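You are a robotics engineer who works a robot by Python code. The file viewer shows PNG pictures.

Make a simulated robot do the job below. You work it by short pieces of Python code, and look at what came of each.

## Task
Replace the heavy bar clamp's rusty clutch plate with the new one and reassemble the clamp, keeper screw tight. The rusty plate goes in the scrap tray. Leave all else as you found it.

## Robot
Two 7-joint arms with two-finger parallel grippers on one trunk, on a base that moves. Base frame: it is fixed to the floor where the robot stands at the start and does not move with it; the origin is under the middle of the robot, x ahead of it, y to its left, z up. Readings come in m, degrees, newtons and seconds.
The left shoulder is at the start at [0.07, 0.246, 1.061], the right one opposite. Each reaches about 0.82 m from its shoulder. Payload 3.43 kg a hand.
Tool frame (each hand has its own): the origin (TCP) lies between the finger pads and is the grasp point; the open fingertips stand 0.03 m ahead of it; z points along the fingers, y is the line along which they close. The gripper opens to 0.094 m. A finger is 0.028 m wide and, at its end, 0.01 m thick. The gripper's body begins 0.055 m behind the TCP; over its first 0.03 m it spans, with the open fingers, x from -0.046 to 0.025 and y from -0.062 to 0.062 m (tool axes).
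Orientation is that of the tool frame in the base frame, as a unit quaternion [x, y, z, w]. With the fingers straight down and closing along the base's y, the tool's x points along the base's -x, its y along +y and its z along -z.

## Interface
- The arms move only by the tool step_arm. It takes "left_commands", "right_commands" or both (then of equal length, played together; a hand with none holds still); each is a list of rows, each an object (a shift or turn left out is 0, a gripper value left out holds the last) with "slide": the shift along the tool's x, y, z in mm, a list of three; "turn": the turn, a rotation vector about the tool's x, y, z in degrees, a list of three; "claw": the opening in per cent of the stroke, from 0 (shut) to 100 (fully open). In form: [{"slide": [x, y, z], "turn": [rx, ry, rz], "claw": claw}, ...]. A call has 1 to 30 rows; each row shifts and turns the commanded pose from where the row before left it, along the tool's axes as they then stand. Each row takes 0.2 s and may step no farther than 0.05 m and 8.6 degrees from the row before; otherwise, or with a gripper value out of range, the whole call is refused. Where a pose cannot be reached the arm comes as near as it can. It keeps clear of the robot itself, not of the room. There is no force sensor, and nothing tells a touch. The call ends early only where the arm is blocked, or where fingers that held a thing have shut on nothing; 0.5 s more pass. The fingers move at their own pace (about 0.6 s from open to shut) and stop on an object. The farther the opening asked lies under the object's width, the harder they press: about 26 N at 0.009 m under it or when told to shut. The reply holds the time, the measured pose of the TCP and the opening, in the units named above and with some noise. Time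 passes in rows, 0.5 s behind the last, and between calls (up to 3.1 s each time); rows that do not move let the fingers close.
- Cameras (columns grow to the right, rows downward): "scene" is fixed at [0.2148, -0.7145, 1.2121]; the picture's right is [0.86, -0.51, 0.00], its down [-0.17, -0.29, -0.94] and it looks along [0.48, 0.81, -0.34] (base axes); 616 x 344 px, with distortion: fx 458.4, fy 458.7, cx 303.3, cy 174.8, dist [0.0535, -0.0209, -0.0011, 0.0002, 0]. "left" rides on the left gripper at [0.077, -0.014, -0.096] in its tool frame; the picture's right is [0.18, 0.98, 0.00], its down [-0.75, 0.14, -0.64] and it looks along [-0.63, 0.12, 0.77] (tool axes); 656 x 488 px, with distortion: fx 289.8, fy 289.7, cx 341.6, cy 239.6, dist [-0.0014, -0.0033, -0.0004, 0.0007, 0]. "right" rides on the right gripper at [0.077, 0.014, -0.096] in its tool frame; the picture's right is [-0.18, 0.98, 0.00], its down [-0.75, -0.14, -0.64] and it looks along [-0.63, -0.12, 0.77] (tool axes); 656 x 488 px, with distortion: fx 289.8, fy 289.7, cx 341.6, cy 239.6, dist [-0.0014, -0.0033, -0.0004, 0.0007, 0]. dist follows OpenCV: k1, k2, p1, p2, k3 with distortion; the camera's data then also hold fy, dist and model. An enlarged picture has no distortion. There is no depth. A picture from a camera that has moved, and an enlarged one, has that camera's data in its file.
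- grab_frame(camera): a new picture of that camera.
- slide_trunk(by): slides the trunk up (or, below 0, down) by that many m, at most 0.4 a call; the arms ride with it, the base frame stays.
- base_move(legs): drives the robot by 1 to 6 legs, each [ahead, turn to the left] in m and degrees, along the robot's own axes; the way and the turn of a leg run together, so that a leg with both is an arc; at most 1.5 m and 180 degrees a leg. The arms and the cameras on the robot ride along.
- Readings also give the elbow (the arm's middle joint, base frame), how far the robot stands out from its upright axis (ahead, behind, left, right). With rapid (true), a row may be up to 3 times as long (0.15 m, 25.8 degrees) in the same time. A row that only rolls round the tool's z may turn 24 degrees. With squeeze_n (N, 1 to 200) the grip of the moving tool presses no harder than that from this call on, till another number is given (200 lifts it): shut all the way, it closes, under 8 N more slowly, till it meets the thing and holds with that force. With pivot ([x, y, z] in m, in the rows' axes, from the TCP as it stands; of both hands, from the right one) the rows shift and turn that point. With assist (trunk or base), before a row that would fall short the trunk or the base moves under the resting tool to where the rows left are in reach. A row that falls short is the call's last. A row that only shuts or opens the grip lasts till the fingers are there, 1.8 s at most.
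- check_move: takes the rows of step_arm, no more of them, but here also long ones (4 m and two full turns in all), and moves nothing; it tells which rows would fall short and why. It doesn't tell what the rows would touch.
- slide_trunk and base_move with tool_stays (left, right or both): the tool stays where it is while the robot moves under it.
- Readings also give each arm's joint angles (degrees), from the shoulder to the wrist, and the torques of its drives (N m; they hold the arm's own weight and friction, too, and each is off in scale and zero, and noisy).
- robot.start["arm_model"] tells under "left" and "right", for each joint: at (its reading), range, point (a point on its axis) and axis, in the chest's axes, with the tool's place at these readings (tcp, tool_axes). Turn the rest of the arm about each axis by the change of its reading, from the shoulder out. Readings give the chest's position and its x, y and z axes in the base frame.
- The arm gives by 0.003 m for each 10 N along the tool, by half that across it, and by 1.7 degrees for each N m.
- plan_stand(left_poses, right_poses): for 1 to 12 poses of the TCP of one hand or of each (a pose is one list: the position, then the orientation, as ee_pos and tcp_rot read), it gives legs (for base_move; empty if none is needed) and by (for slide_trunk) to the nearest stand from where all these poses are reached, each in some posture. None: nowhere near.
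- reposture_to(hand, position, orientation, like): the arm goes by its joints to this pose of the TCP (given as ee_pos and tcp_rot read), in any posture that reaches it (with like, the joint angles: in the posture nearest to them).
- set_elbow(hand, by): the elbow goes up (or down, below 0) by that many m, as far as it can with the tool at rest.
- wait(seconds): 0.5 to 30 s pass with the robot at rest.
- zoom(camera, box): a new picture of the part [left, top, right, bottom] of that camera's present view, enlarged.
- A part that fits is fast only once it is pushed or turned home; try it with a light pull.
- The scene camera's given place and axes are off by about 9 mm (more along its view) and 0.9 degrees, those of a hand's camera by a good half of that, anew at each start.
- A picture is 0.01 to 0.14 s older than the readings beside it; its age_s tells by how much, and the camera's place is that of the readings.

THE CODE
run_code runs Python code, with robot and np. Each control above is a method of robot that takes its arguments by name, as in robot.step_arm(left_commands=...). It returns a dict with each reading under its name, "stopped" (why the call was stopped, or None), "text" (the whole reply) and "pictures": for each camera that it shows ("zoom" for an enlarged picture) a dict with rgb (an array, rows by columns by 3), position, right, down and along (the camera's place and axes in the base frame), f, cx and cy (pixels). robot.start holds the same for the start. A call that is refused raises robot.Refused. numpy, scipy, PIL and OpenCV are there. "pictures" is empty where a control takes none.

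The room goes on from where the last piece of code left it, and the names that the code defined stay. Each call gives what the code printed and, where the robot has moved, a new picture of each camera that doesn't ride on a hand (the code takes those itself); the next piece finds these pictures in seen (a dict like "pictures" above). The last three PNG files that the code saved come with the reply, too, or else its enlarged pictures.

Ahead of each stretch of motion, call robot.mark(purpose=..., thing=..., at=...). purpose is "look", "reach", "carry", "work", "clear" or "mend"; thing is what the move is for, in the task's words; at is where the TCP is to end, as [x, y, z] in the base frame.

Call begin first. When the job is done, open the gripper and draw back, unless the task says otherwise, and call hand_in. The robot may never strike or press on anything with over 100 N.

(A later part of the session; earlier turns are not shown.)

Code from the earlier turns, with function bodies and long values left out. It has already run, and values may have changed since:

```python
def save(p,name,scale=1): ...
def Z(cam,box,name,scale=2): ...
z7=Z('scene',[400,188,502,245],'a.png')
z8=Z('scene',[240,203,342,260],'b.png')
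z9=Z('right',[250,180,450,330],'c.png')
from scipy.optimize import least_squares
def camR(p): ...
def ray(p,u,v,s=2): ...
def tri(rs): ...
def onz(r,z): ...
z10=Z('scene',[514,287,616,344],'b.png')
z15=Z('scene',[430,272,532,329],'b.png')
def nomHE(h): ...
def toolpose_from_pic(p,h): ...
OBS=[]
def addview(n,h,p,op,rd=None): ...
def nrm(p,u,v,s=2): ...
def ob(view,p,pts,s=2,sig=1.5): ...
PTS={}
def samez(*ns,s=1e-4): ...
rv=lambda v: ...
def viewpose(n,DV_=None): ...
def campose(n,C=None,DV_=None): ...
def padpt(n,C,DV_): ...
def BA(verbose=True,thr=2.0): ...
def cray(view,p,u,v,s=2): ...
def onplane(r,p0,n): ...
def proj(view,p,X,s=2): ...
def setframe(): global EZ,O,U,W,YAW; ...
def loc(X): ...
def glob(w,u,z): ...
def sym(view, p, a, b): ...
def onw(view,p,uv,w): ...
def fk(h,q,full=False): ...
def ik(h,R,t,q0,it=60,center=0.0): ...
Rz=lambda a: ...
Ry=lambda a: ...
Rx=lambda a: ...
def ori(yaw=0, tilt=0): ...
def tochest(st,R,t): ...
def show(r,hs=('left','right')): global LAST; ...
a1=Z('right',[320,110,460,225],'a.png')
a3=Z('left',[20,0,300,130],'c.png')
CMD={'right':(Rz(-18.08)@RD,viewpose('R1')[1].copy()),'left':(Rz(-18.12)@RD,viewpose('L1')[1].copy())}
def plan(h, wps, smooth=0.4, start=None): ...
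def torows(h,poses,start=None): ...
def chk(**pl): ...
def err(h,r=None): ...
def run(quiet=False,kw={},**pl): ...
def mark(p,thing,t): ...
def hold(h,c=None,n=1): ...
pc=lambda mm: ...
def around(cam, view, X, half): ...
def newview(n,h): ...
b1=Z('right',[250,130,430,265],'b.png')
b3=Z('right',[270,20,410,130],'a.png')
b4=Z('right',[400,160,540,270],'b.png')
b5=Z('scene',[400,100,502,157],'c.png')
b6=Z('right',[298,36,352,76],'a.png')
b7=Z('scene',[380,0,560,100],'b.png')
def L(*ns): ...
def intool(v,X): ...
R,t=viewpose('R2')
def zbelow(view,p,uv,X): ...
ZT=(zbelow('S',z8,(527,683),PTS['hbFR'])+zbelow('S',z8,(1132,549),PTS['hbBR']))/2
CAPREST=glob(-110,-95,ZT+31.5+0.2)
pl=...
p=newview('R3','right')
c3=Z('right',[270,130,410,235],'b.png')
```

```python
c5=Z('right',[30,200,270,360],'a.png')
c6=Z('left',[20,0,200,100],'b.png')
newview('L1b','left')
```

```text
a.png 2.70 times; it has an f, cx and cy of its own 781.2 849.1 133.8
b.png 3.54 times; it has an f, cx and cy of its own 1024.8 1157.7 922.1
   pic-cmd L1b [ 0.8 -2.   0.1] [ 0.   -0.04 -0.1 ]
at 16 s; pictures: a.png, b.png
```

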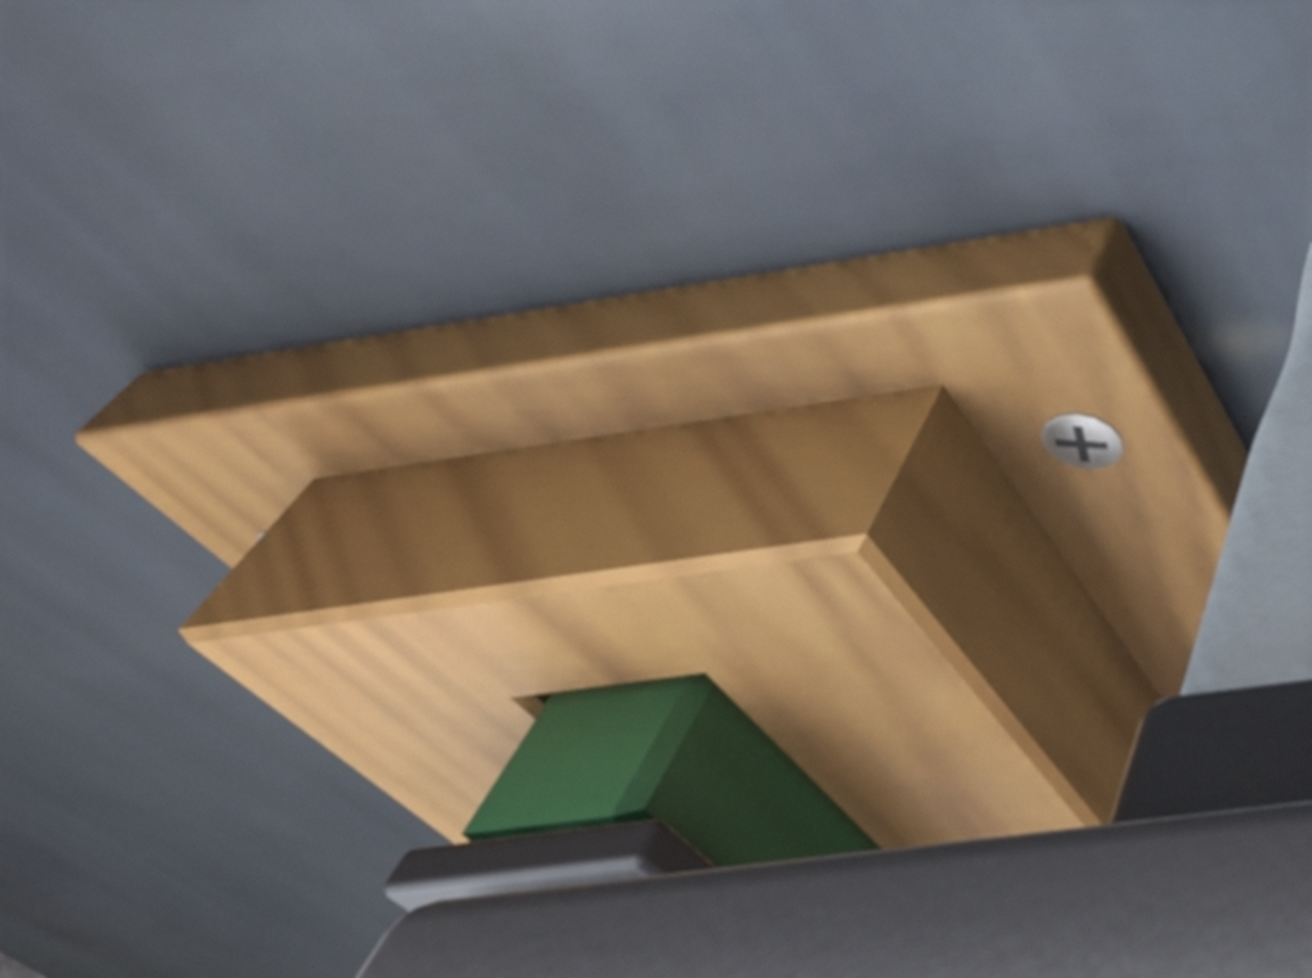

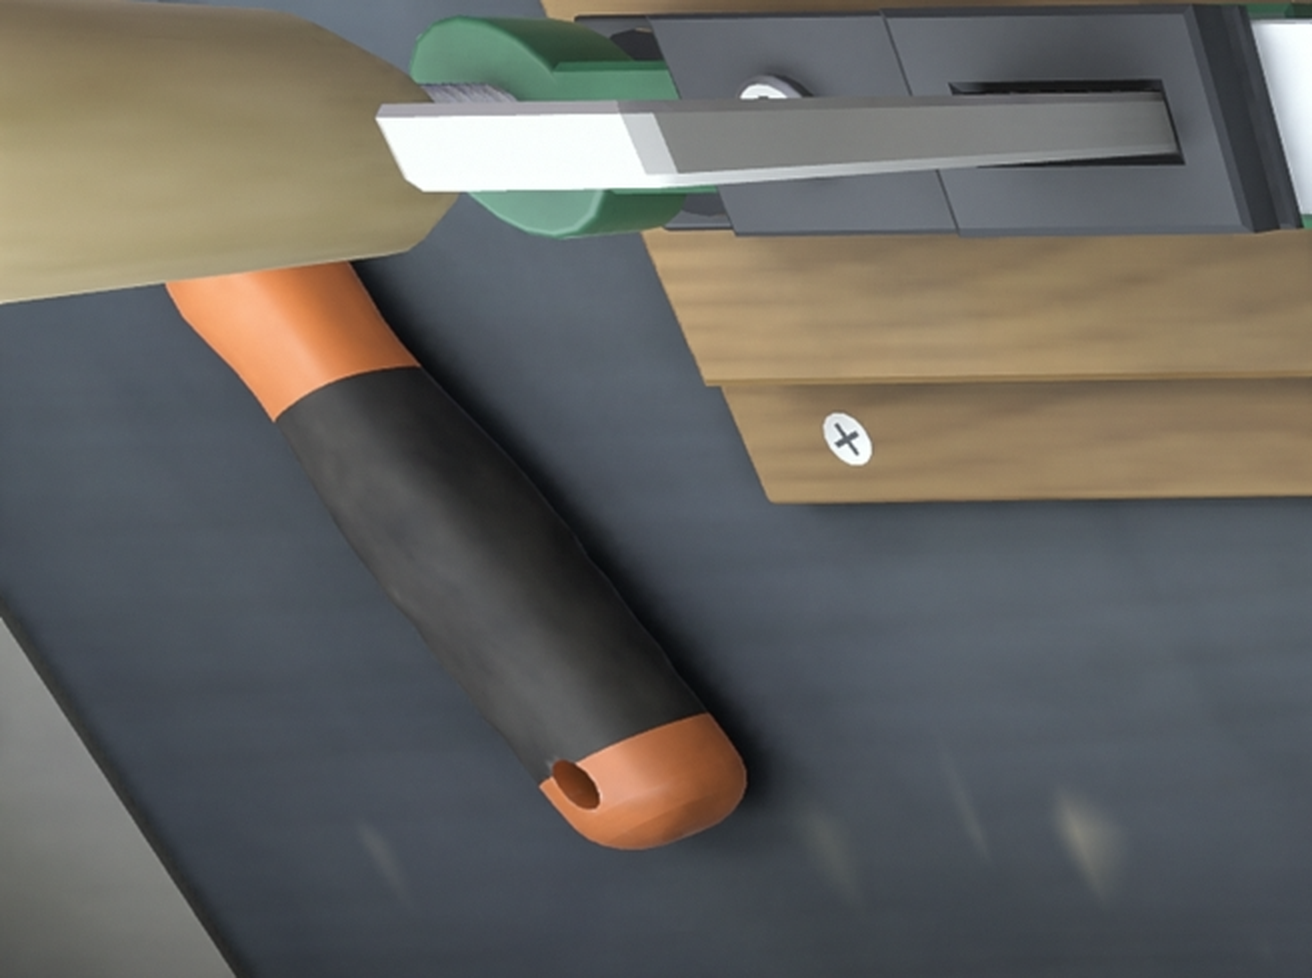

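```python
ob('R3',c5,dict(ssR=(1081,444,2),sbFR=(942,385,2),stFR=(866,535,2),stBR=(180,631,2),sbBR=(315,480,2),tFR=(1118,219,4),tBR=(147,372,4)))
ob('S',z15,dict(sbBR=(918,392,2),tBR=(1091,464,3)))
samez('sbFR','sbBR')
BA(False); L('tBR','ks','capFRt','sbFR','sdtip','sdb','sds','sdh')
R,t=viewpose('R3')
print('cap bottom corner',loc(onplane(cray('R3',c3,701,319),t+R[:,1]*.007,R[:,1])),loc(onplane(cray('R3',c3,412,371),t-R[:,1]*.007,R[:,1])))
print('cap bottom corner',loc(onplane(cray('R3',c3,701,319),t+R[:,0]*.017,R[:,0])),loc(onplane(cray('R3',c3,412,371),t+R[:,0]*.017,R[:,0])))
# screwdriver outline
def raydist(r,a,d):
    o,e=r; n=np.cross(e,d); n/=np.linalg.norm(n); x,_=tri([r,(a,d)]); return round((x-a)@d*1e3,1),round((o-a)@n*1e3,1)
a=PTS['sdb']; 
endc=tri([cray('R1',a1,690,828),cray('L1',a3,412,500)]); print(loc(endc[0]),endc[1])
d=endc[0]-a; d/=np.linalg.norm(d)
for v,p,uvs in [('R1',a1,[(152,238),(428,618),(512,546),(466,668),(548,585),(492,690),(569,612),(560,785),(650,688),(636,872),(738,775),(715,890),(310,428),(328,412)]),('L1',c6,[(168,290),(352,264),(273,420),(419,366),(400,605),(580,545),(541,786),(710,714),(705,832)])]:
    print([raydist(cray(v,p,*uv),a,d) for uv in uvs])
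```

```text
rms 0.4313756427262015 cost 43.91475535913944
  big R1 bd4R [-1.2 -2.1]
S [-2.47  0.98 14.44] [ 0.33  0.33 -0.47] +- [0.89 0.9  0.9 ] [0.06 0.07 0.06]
left [-3.31  4.92  0.99] [-0.65  0.5  -0.21] +- [0.38 0.38 0.64] [0.13 0.12 0.09]
right [-3.28  1.56  8.18] [0.   0.2  0.39] +- [0.26 0.23 0.59] [0.08 0.08 0.07]
pad [-0.2   0.85 -0.16] [] +- [0.08 0.1  0.5 ] []
L0 [-0.21 -0.08  0.31] [-0.03 -0.   -0.01]
R0 [-0.34 -0.15 -0.29] [ 0.   -0.01  0.  ]
R1 [ 0.1  -0.15 -0.4 ] [-0.14  0.09 -0.04]
L1 [0.47 0.34 0.33] [ 0.08 -0.09  0.01]
R2 [-0.32  0.08 -0.35] [ 0.05  0.22 -0.  ]
R3 [ 0.31 -0.1   0.44] [-0.   -0.03 -0.03]
tBR [ 58.  -86.2 799.7]
ks [  1.9   0.  913.8]
capFRt [  -4.9   26.3 1034.8]
sbFR [-32.8 -77.1 810.5]
sdtip [ -80.  -195.5  805.7]
sdb [ -65.9 -189.6  809.4]
sds [  16.  -161.3  813.2]
sdh [  98.9 -134.6  832.2]
cap bottom corner [-116.7 -111.9  799.9] [-102.7 -112.7  801.7]
cap bottom corner [-116.8 -112.3  800.8] [-102.5 -112.3  800.8]
[  98.3 -131.1  818. ] [np.float64(0.7), np.float64(0.7)]
[(np.float64(-16.2), np.float64(0.0)), (np.float64(88.0), np.float64(12.0)), (np.float64(89.4), np.float64(-12.7)), (np.float64(103.5), np.float64(13.5)), (np.float64(102.5), np.float64(-12.8)), (np.float64(112.0), np.float64(12.6)), (np.float64(111.0), np.float64(-12.3)), (np.float64(142.1), np.float64(16.2)), (np.float64(139.4), np.float64(-14.5)), (np.float64(173.7), np.float64(17.2)), (np.float64(172.7), np.float64(-16.3)), (np.float64(192.7), np.float64(6.3)), (np.float64(36.8), np.float64(2.6)), (np.float64(37.1), np.float64(-2.5))]
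[(np.float64(90.8), np.float64(12.2)), (np.float64(95.1), np.float64(-14.9)), (np.float64(110.6), np.float64(12.2)), (np.float64(110.5), np.float64(-13.4)), (np.float64(140.0), np.float64(15.4)), (np.float64(141.5), np.float64(-17.0)), (np.float64(172.3), np.float64(16.3)), (np.float64(172.4), np.float64(-17.3)), (np.float64(189.2), np.float64(-2.6))]
at 16 s; pictures: none, as the robot has not moved
```

```python
ZT=800.3
mark('clear','end cap',CAPREST+EZ*.05)
run(right=hold('right',pc(30),1))
Rsd=ori(19.5,3); SDG=glob(33,-154.5,814.3)-Rsd[:,2]*.020
mark('reach','screwdriver',SDG)
pl=plan('right',[(None,CAPREST+EZ*.045,100),(Rsd,SDG+EZ*.075,200,pc(48))])
chk(right=pl)
run(right=pl)
p=newview('R4','right'); save(p,'a.png',2)
d1=Z('right',[200,0,480,220],'b.png')
d2=Z('scene',[380,60,616,344],'c.png')
```

```text
t 16.1 stopped None base [0.2747, -0.0244, -17.9] chest z 1.1591
  right [-109.4  -94.8  832.3] ypr [89.94 -0.08  0.09] op 0.0303 q [80.5, 59.1, 77.1, 115.4, -78.3, -87.2, -17.6] tau [13.38, 0.73, 7.98, 1.73, 0.03, 0.01, 0.01] elb [-347. -310. 1126.]
   meas-cmd right [ 0.6  0.2 -0.8] [ 0.08  0.09 -0.06] cmd [-110.   -95.   833.1]
13 rows: every row is in reach
t 19.3 stopped None base [0.2747, -0.0244, -17.9] chest z 1.1593
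  right [  32.7 -157.1  909.8] ypr [19.48 -2.9   0.13] op 0.0461 q [91.2, 46.0, 78.6, 83.6, -61.1, -91.5, 33.2] tau [19.17, -0.19, 8.45, -0.19, 0.13, 0.13, -0.01] elb [-285. -276. 1160.]
   meas-cmd right [ 0.7 -2.2  0.5] [ 0.08  0.14 -0.02] cmd [  32.  -154.8  909.3]
   pic-cmd R4 [ 0.4 -1.6  2.3] [ 0.05  0.17 -0.1 ]
b.png 2.21 times; it has an f, cx and cy of its own 641.0 332.1 532.0
c.png 1.23 times; it has an f, cx and cy of its own 563.3 236.8 140.1
at 19 s; pictures: scene, a.png, b.png, c.png
```

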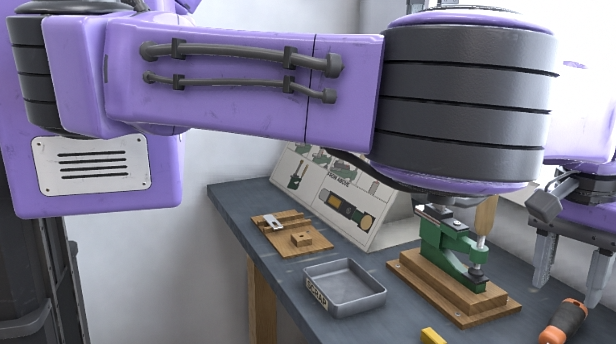

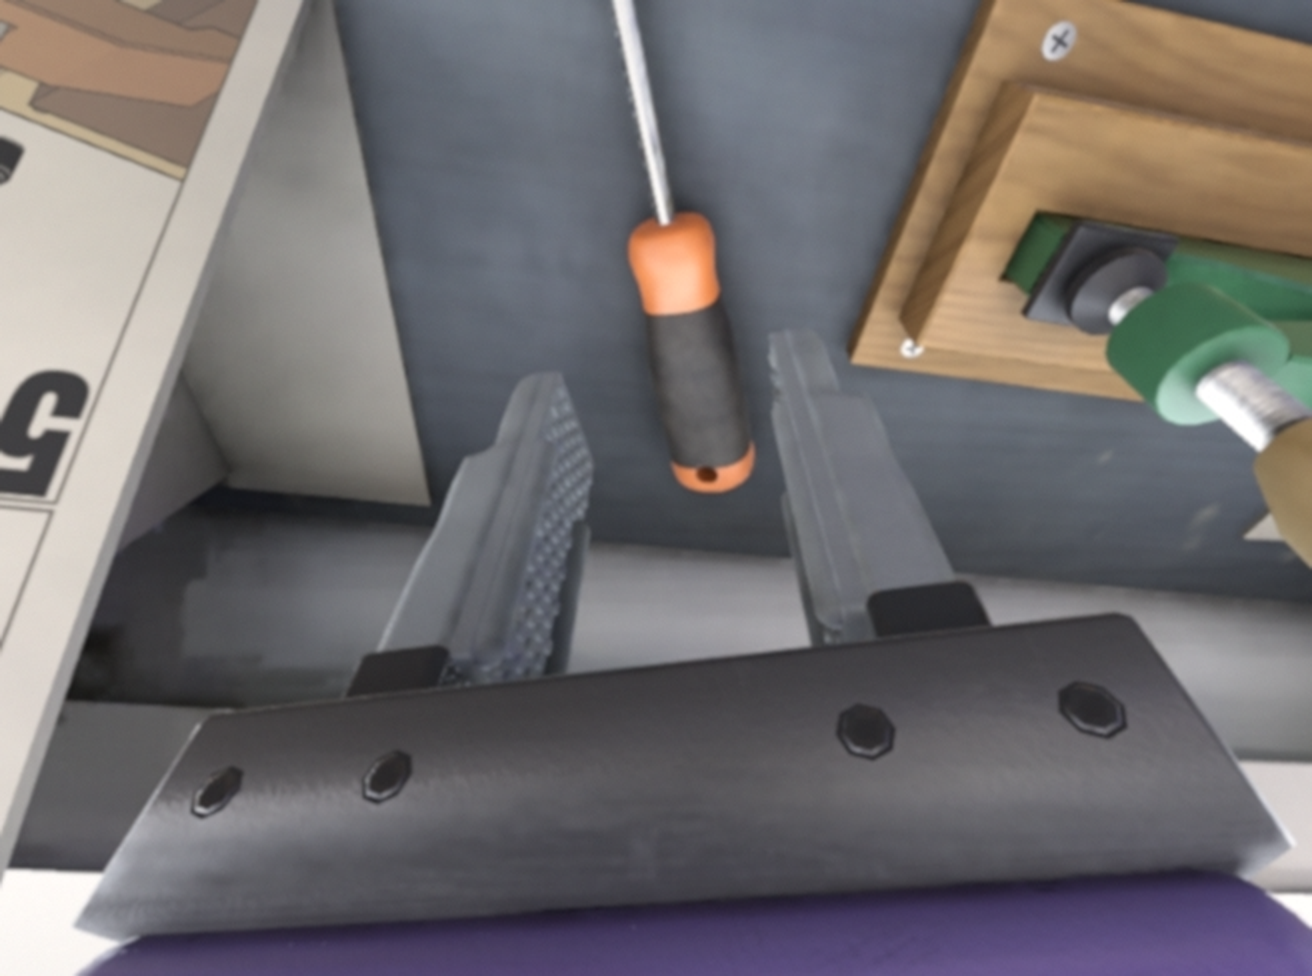

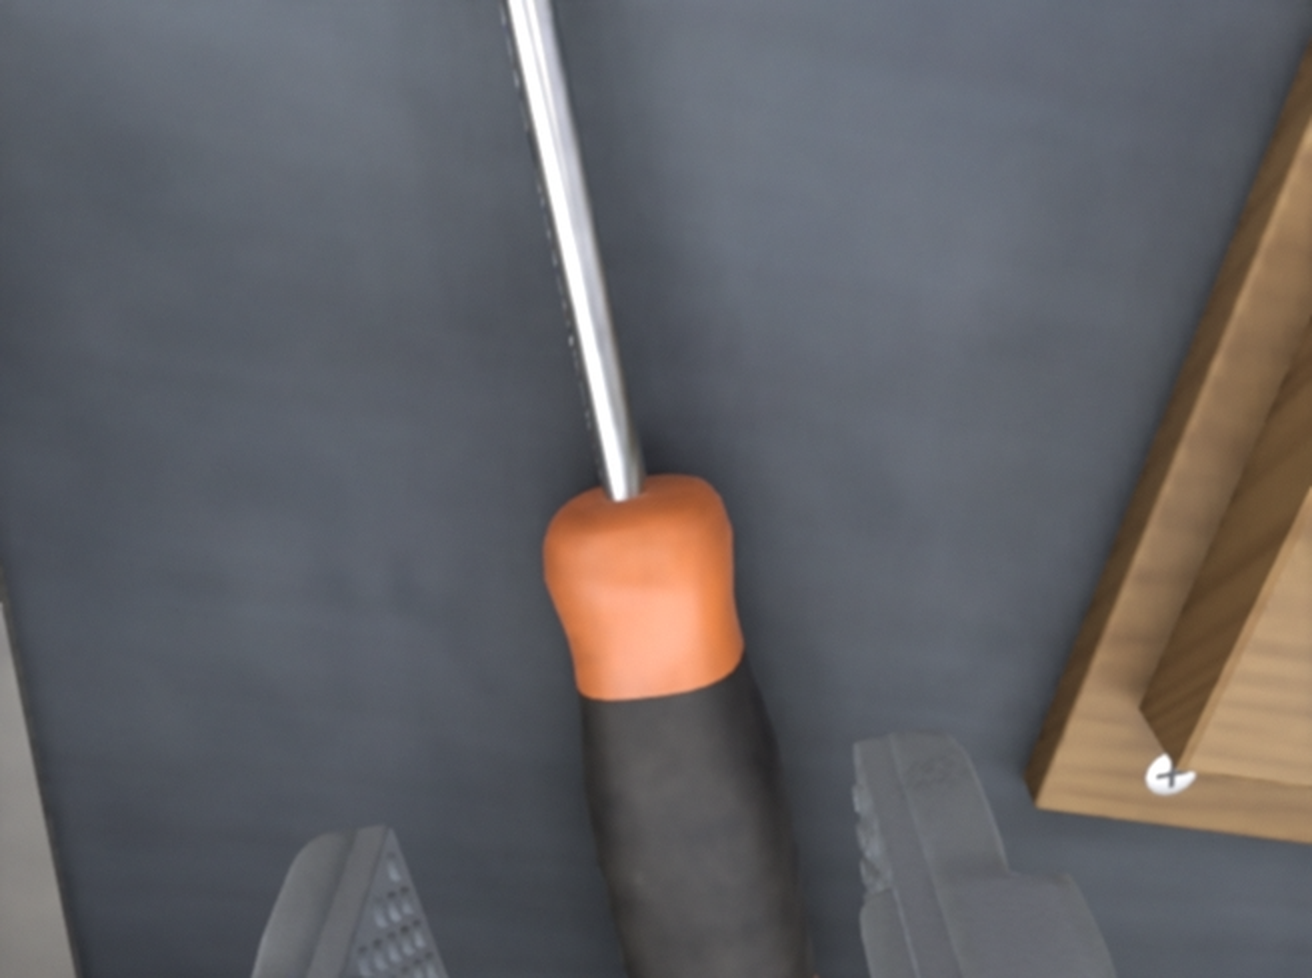

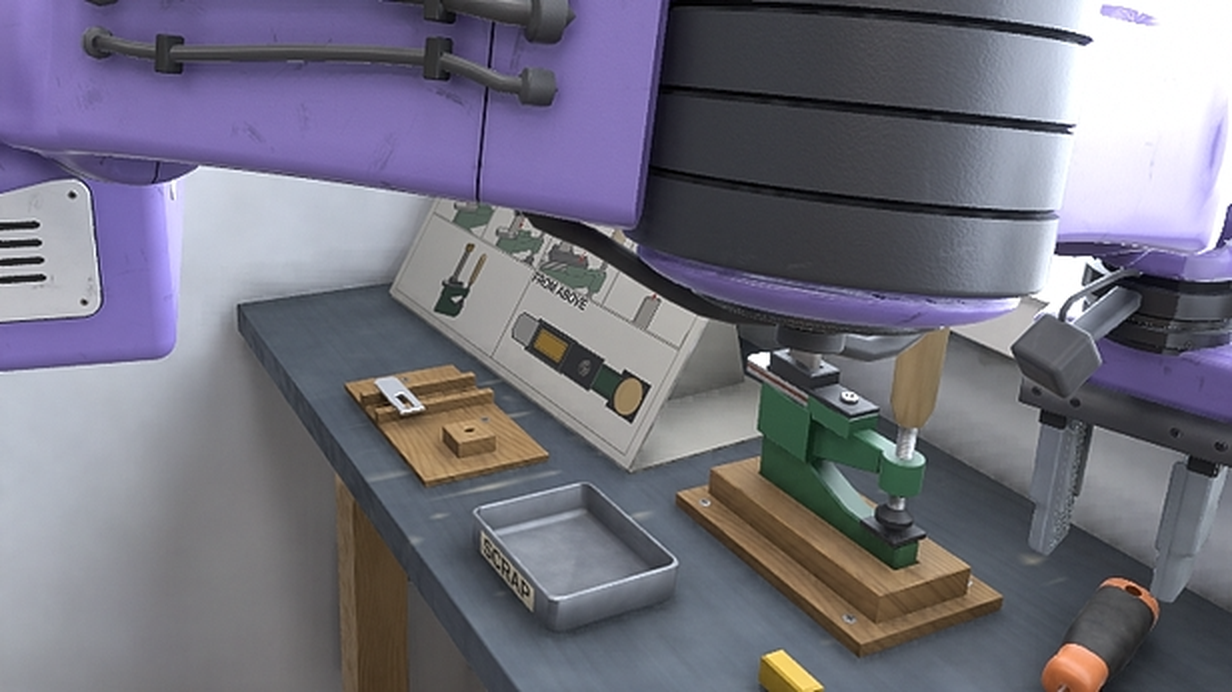

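```python
d3=Z('left',[0,0,200,150],'a.png')
d4=Z('right',[300,0,620,260],'b.png')
d5=Z('scene',[500,170,616,300],'c.png')
```

```text
a.png 3.16 times; it has an f, cx and cy of its own 917.2 1104.4 772.6
b.png 1.86 times; it has an f, cx and cy of its own 540.1 105.4 450.4
c.png 2.70 times; it has an f, cx and cy of its own 1236.6 -216.2 12.5
at 19 s; pictures: a.png, b.png, c.png
```

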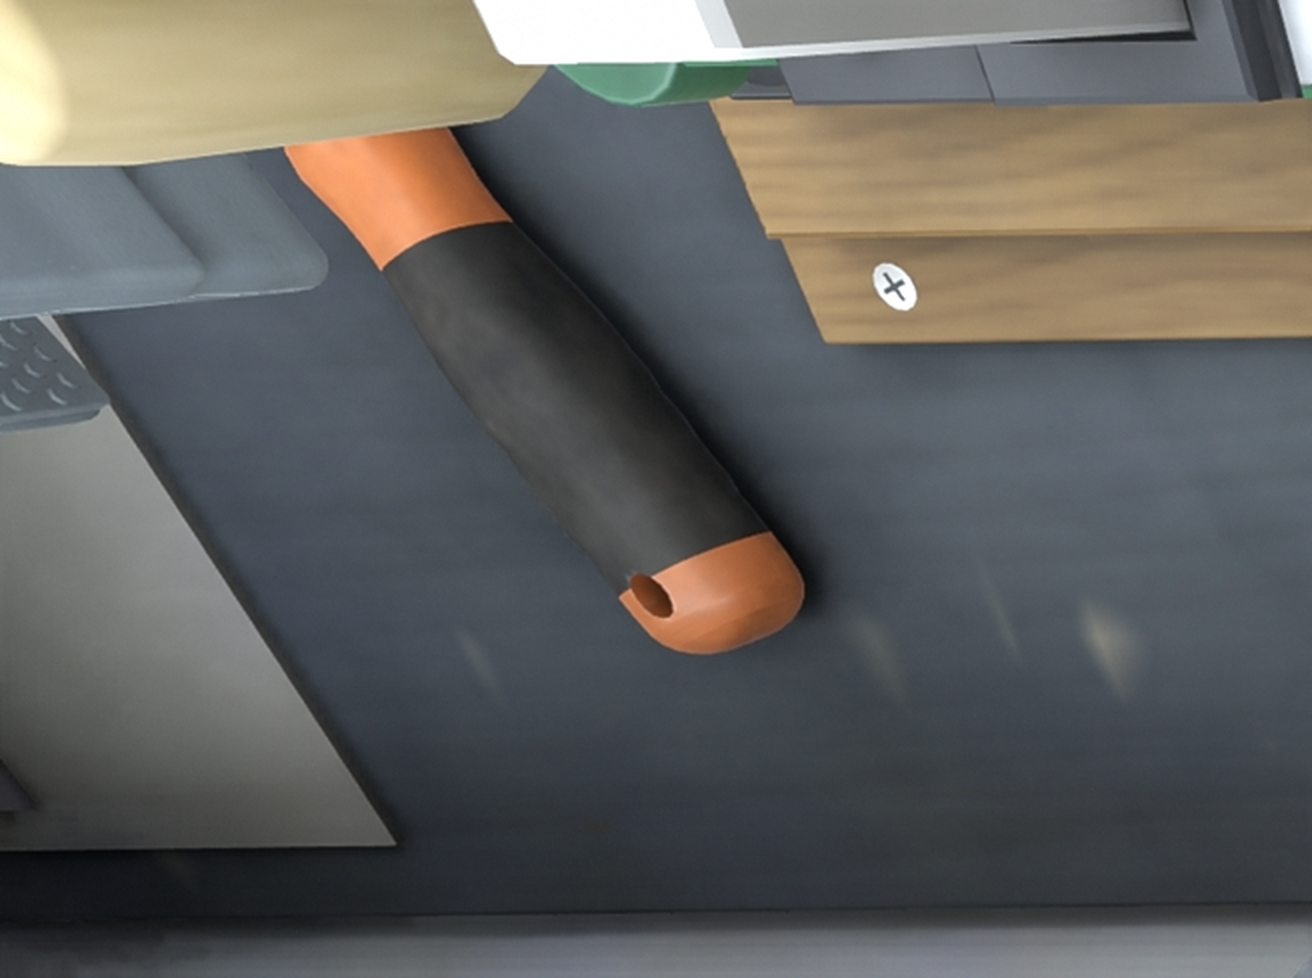

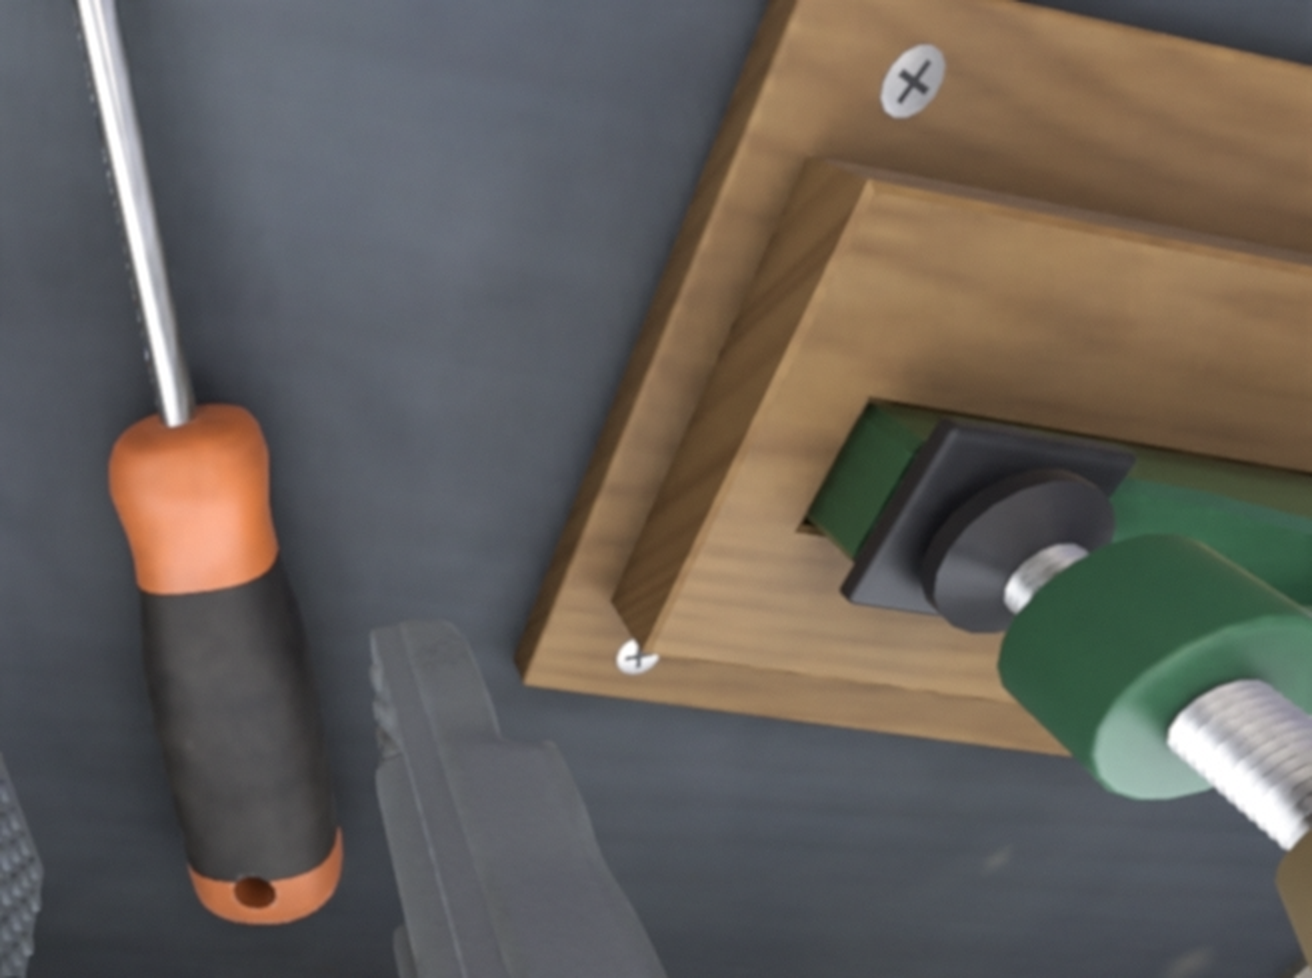

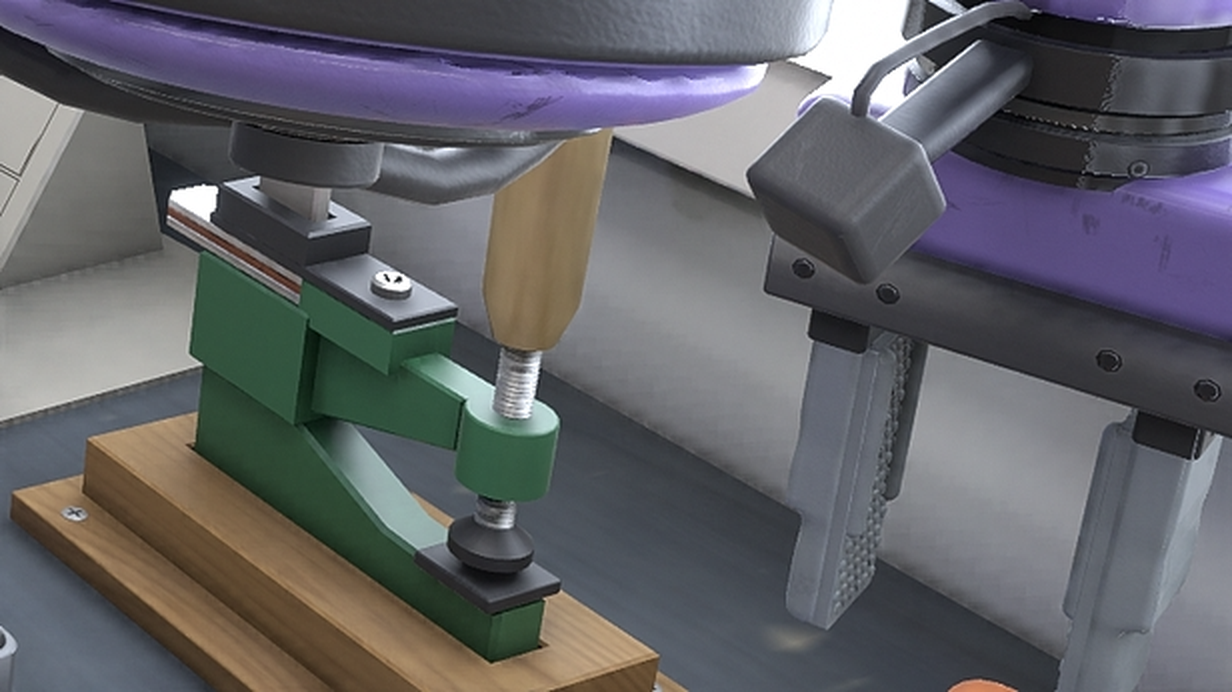

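```python
ob('R4',d4,dict(ssR=(913,81),ssBR=(637,657),stFR=(867,178,2),stBR=(646,653,2.5),sbBR=(612,601,2),sdh=(254,891,2.5)))
ob('L1',a3,dict(ssBR=(549,293)))
BA(False); L('sdh','ks')
print('tool',loc(viewpose('R4')[1]))
def fitline(edges,a0,d0,cons=[]):
    # edges: pairs of silhouette rays at equal radius
    d0=d0/np.linalg.norm(d0); e1=np.cross(d0,[0.3,0.5,0.8]); e1/=np.linalg.norm(e1); e2=np.cross(d0,e1)
    def g(x):
        d=d0+e1*x[2]+e2*x[3]; return a0+e1*x[0]+e2*x[1],d/np.linalg.norm(d)
    def sd(r,a,d): n=np.cross(r[1],d); return (r[0]-a)@n/np.linalg.norm(n)
    def f(x):
        a,d=g(x); return [(sd(r1,a,d)+sd(r2,a,d))/2*1e3 for r1,r2 in edges]
    s=least_squares(f,np.zeros(4),x_scale=1e-3); a,d=g(s.x)
    print('line res',s.fun.round(2),'radii',[round(abs(sd(r1,a,d)-sd(r2,a,d))*500,1) for r1,r2 in edges]); return a,d
def E(v,p,*prs): return [(cray(v,p,*q[:2]),cray(v,p,*q[2:])) for q in prs]
ed=E('R1',a1,(310,428,328,412),(196,302,212,288),(492,690,569,612),(636,872,738,775))+E('L1',c6,(273,420,419,366),(541,786,710,714))+E('R4',d1,(504,0,552,0),(604,485,644,478),(579,692,744,645))+E('R4',d4,(189,866,341,828))+E('S',z10,(402,483,630,620),(573,203,845,398))+E('R0',z9,(135,517,145,509),(275,698,288,690))
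a,d=fitline(ed,a,d)
print(loc(a),loc(a+d*.105),'yaw',np.degrees(np.arctan2(d@U,d@W)),'incl',np.degrees(np.arcsin(d[2])))
print(intool('R4',a+d*.105))
print([raydist(cray('R4',d1,*uv),a,d) for uv in[(545,555),(728,515),(568,640),(735,590),(579,692),(744,645),(585,770),(778,745),(622,498)]])
```

```text
rms 0.4383069490047185 cost 46.24402103995311
  big R1 bd4R [-1.2 -2. ]
S [-2.42  0.95 14.63] [ 0.33  0.33 -0.46] +- [0.86 0.89 0.82] [0.06 0.07 0.06]
left [-3.26  4.93  1.01] [-0.67  0.5  -0.22] +- [0.37 0.37 0.64] [0.13 0.12 0.09]
right [-3.29  1.56  8.17] [0.01 0.19 0.39] +- [0.25 0.22 0.59] [0.08 0.08 0.07]
pad [-0.2   0.85 -0.16] [] +- [0.08 0.1  0.5 ] []
L0 [-0.22 -0.07  0.29] [-0.02  0.   -0.01]
R0 [-0.27 -0.13 -0.28] [ 0.01 -0.01 -0.  ]
R1 [ 0.12 -0.09 -0.42] [-0.13  0.08 -0.05]
L1 [0.4  0.39 0.32] [ 0.07 -0.1   0.02]
R2 [-0.35  0.13 -0.34] [ 0.06  0.22 -0.01]
R3 [0.33 0.   0.44] [-0.   -0.04 -0.01]
R4 [-0.01 -0.28  0.02] [-0.02  0.02 -0.01]
sdh [  98.8 -134.5  832.2]
ks [  1.8   0.1 913.8]
tool [  32.6 -157.   910.7]
line res [-0.09  0.02 -0.09  0.16 -0.24 -0.13  0.04  0.11  0.19  0.15 -0.23 -0.12 -0.01  0.17] radii [np.float64(2.6), np.float64(2.2), np.float64(12.5), np.float64(16.8), np.float64(12.8), np.float64(16.8), np.float64(2.6), np.float64(2.8), np.float64(12.7), np.float64(16.7), np.float64(12.1), np.float64(16.2), np.float64(1.9), np.float64(2.4)]
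[ -65.8 -189.7  809. ] [  33.1 -154.7  813.7] yaw 19.4550727055527 incl 2.561001136356306
[ 3.55  1.88 96.95]
[(np.float64(91.5), np.float64(12.9)), (np.float64(91.7), np.float64(-13.1)), (np.float64(104.0), np.float64(12.7)), (np.float64(102.2), np.float64(-12.5)), (np.float64(112.0), np.float64(12.9)), (np.float64(110.4), np.float64(-12.5)), (np.float64(124.5), np.float64(14.9)), (np.float64(127.2), np.float64(-15.4)), (np.float64(86.7), np.float64(0.8))]
at 19 s; pictures: none, as the robot has not moved
```

```python
SD_A,SD_D=a.copy(),d.copy()
SDG=CMD['right'][1]+Rsd@np.array([4.5,1.0,76.5])/1e3
run(right=plan('right',[(None,SDG+EZ*.012,120),(None,SDG,40)]))
p=newview('R5','right'); save(p,'a.png',2)
run(right=hold('right',0,1))
p=newview('R6','right'); save(p,'b.png',2)
e1=Z('scene',[480,250,616,344],'c.png')
```

```text
t 21.2 stopped None base [0.2747, -0.0244, -17.9] chest z 1.1594
  right [  32.7 -153.7  831. ] ypr [19.48 -3.   -0.  ] op 0.0461 q [83.8, 42.9, 76.5, 79.1, -68.2, -81.4, 28.9] tau [18.22, 0.78, 8.27, -0.03, 0.03, 0.16, -0.03] elb [-280. -264. 1128.]
   meas-cmd right [ 1.5  0.4 -1.6] [-0.    0.   -0.02] cmd [  31.2 -154.1  832.6]
   pic-cmd R5 [1.7 0.5 0.5] [ 0.1   0.05 -0.03]
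t 22.0 stopped None base [0.2747, -0.0244, -17.9] chest z 1.1594
  right [  33.1 -154.1  831. ] ypr [19.48 -3.   -0.  ] op 0.0278 q [83.8, 42.9, 76.5, 79.0, -68.2, -81.4, 28.7] tau [18.22, 0.33, 8.02, 0.32, 0.16, 0.04, 0.03] elb [-280. -264. 1128.]
   meas-cmd right [ 1.9 -0.1 -1.6] [-0.    0.   -0.02] cmd [  31.2 -154.1  832.6]
   pic-cmd R6 [2.  0.  0.4] [ 0.12  0.04 -0.03]
c.png 3.72 times; it has an f, cx and cy of its own 1704.5 -531.2 -274.9
at 22 s; pictures: scene, a.png, b.png, c.png
```

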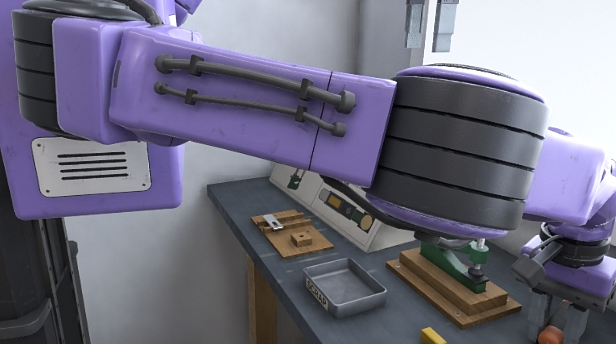

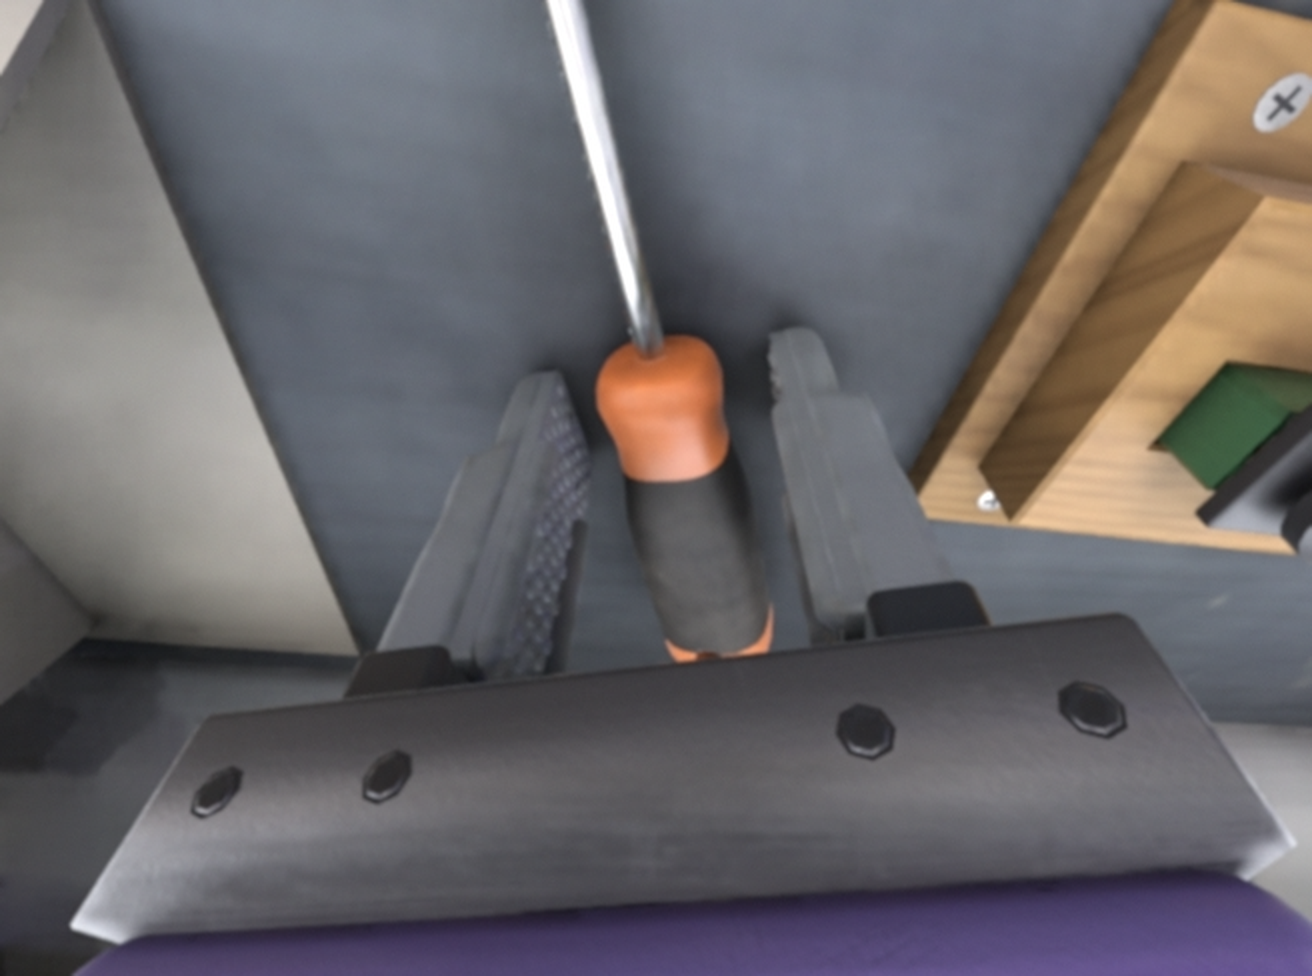

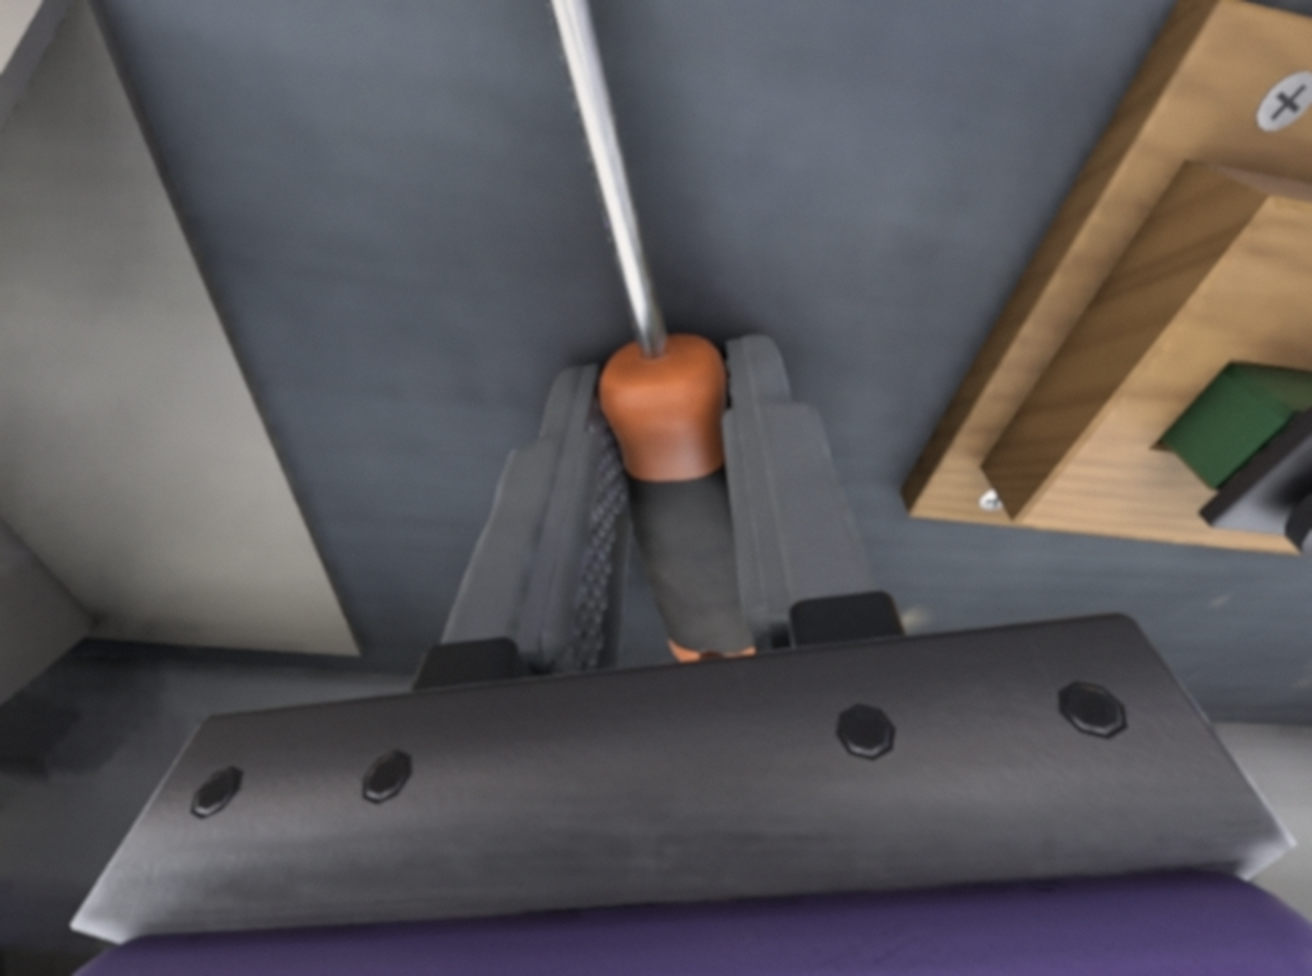

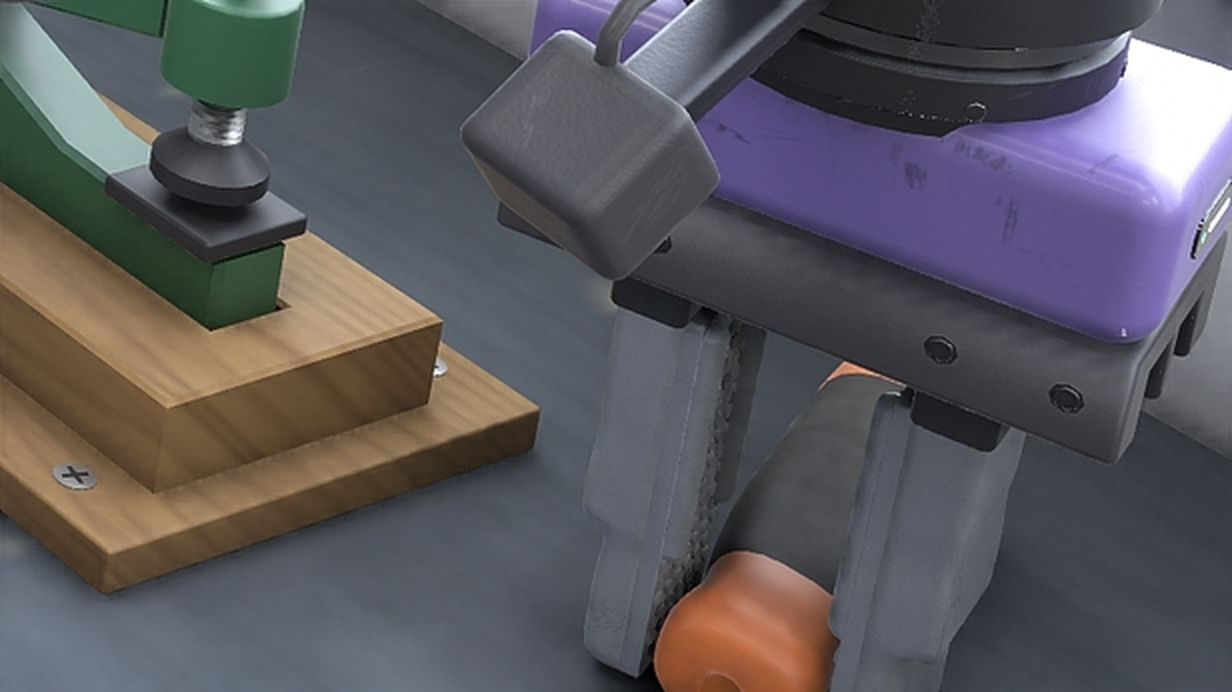

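```python
e2=Z('right',[230,0,430,250],'a.png')
SDPICK=CMD['right']
def rpose(yaw,tilt,w,u,z): R=ori(yaw,tilt); return R,glob(w,u,z)-R[:,2]*.0185
HO=(-48,0,1051)
plR=plan('right',[(None,SDG+EZ*.05,100),(*rpose(22,35,-15,-150,985),200),(*rpose(28,70,-55,-95,1045),200),(*rpose(35,90.4,*HO),160)])
plL=plan('left',[(ori(-55),glob(HO[0],HO[1],1192),160)])
plL=hold('left',n=len(plR)-len(plL))+plL
chk(right=plR,left=plL)
ST=(*loc(np.array(LAST['chest position']))[:2],-18.1-YAW,1160)
def simq(h,pl,every=2):
    q=np.array(LAST[h+'_joint angles'])
    for i,(R,t,c) in enumerate(pl):
        q,e,m=ik(h,*tochest(ST,R,t),q)
        if i%every==0 or i==len(pl)-1: print(i,q.round(0),round(e*1e3,1),'elb',loc(Rz(YAW+ST[2])@fk(h,q,True)[2][3]+glob(ST[0],ST[1],ST[3])).round(0),'tcp',loc(t).round(0))
simq('right',plR); simq('left',plL,4)
```

```text
a.png 1.95 times; it has an f, cx and cy of its own 564.7 351.1 468.3
16 rows: every row is in reach
0 [ 84.  44.  76.  80. -68. -82.  29.] 0.0 elb [-279. -266. 1131.] tcp [  31. -154.  838.]
2 [ 88.  46.  77.  83. -65. -86.  31.] 0.0 elb [-285. -272. 1145.] tcp [  30. -154.  872.]
4 [ 91.  58.  80.  99. -70. -79.  32.] 0.0 elb [-337. -305. 1159.] tcp [  11. -154.  925.]
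6 [ 93.  73.  85. 115. -77. -67.  28.] 0.0 elb [-410. -330. 1163.] tcp [ -16. -153.  982.]
8 [ 91.  85.  87. 126. -84. -49.  22.] 0.0 elb [-469. -335. 1160.] tcp [ -39. -138. 1016.]
10 [ 88.  94.  85. 135. -94. -27.  15.] 0.0 elb [-513. -331. 1157.] tcp [ -60. -115. 1040.]
12 [  95.   94.   71.  139. -142.   -7.   46.] 0.0 elb [-515. -330. 1152.] tcp [ -68.  -73. 1051.]
14 [  15.   82.  143.  143. -164.  -17.  114.] 197.8 elb [-486. -330. 1111.] tcp [ -64.  -19. 1051.]
15 [  40.  147.   74.  144. -164.  -74.  172.] 766.8 elb [-651. -190. 1329.] tcp [ -63.  -11. 1051.]
0 [145.   7.  36.  72.   5. -99.  61.] 0.0 elb [-179.  418. 1384.] tcp [  73.  198. 1174.]
4 [145.   7.  36.  72.   5. -99.  61.] 0.0 elb [-179.  418. 1384.] tcp [  73.  198. 1174.]
8 [145.   3.  41.  72.   6. -99.  58.] 0.0 elb [-184.  396. 1384.] tcp [  43.  148. 1179.]
12 [ 142.   -8.   52.   63.    8. -105.   50.] 0.0 elb [-191.  337. 1371.] tcp [ -18.   50. 1188.]
15 [ 139.  -16.   56.   54.   10. -110.   46.] 0.0 elb [-199.  299. 1355.] tcp [ -48.    0. 1192.]
at 22 s; pictures: scene, a.png
```

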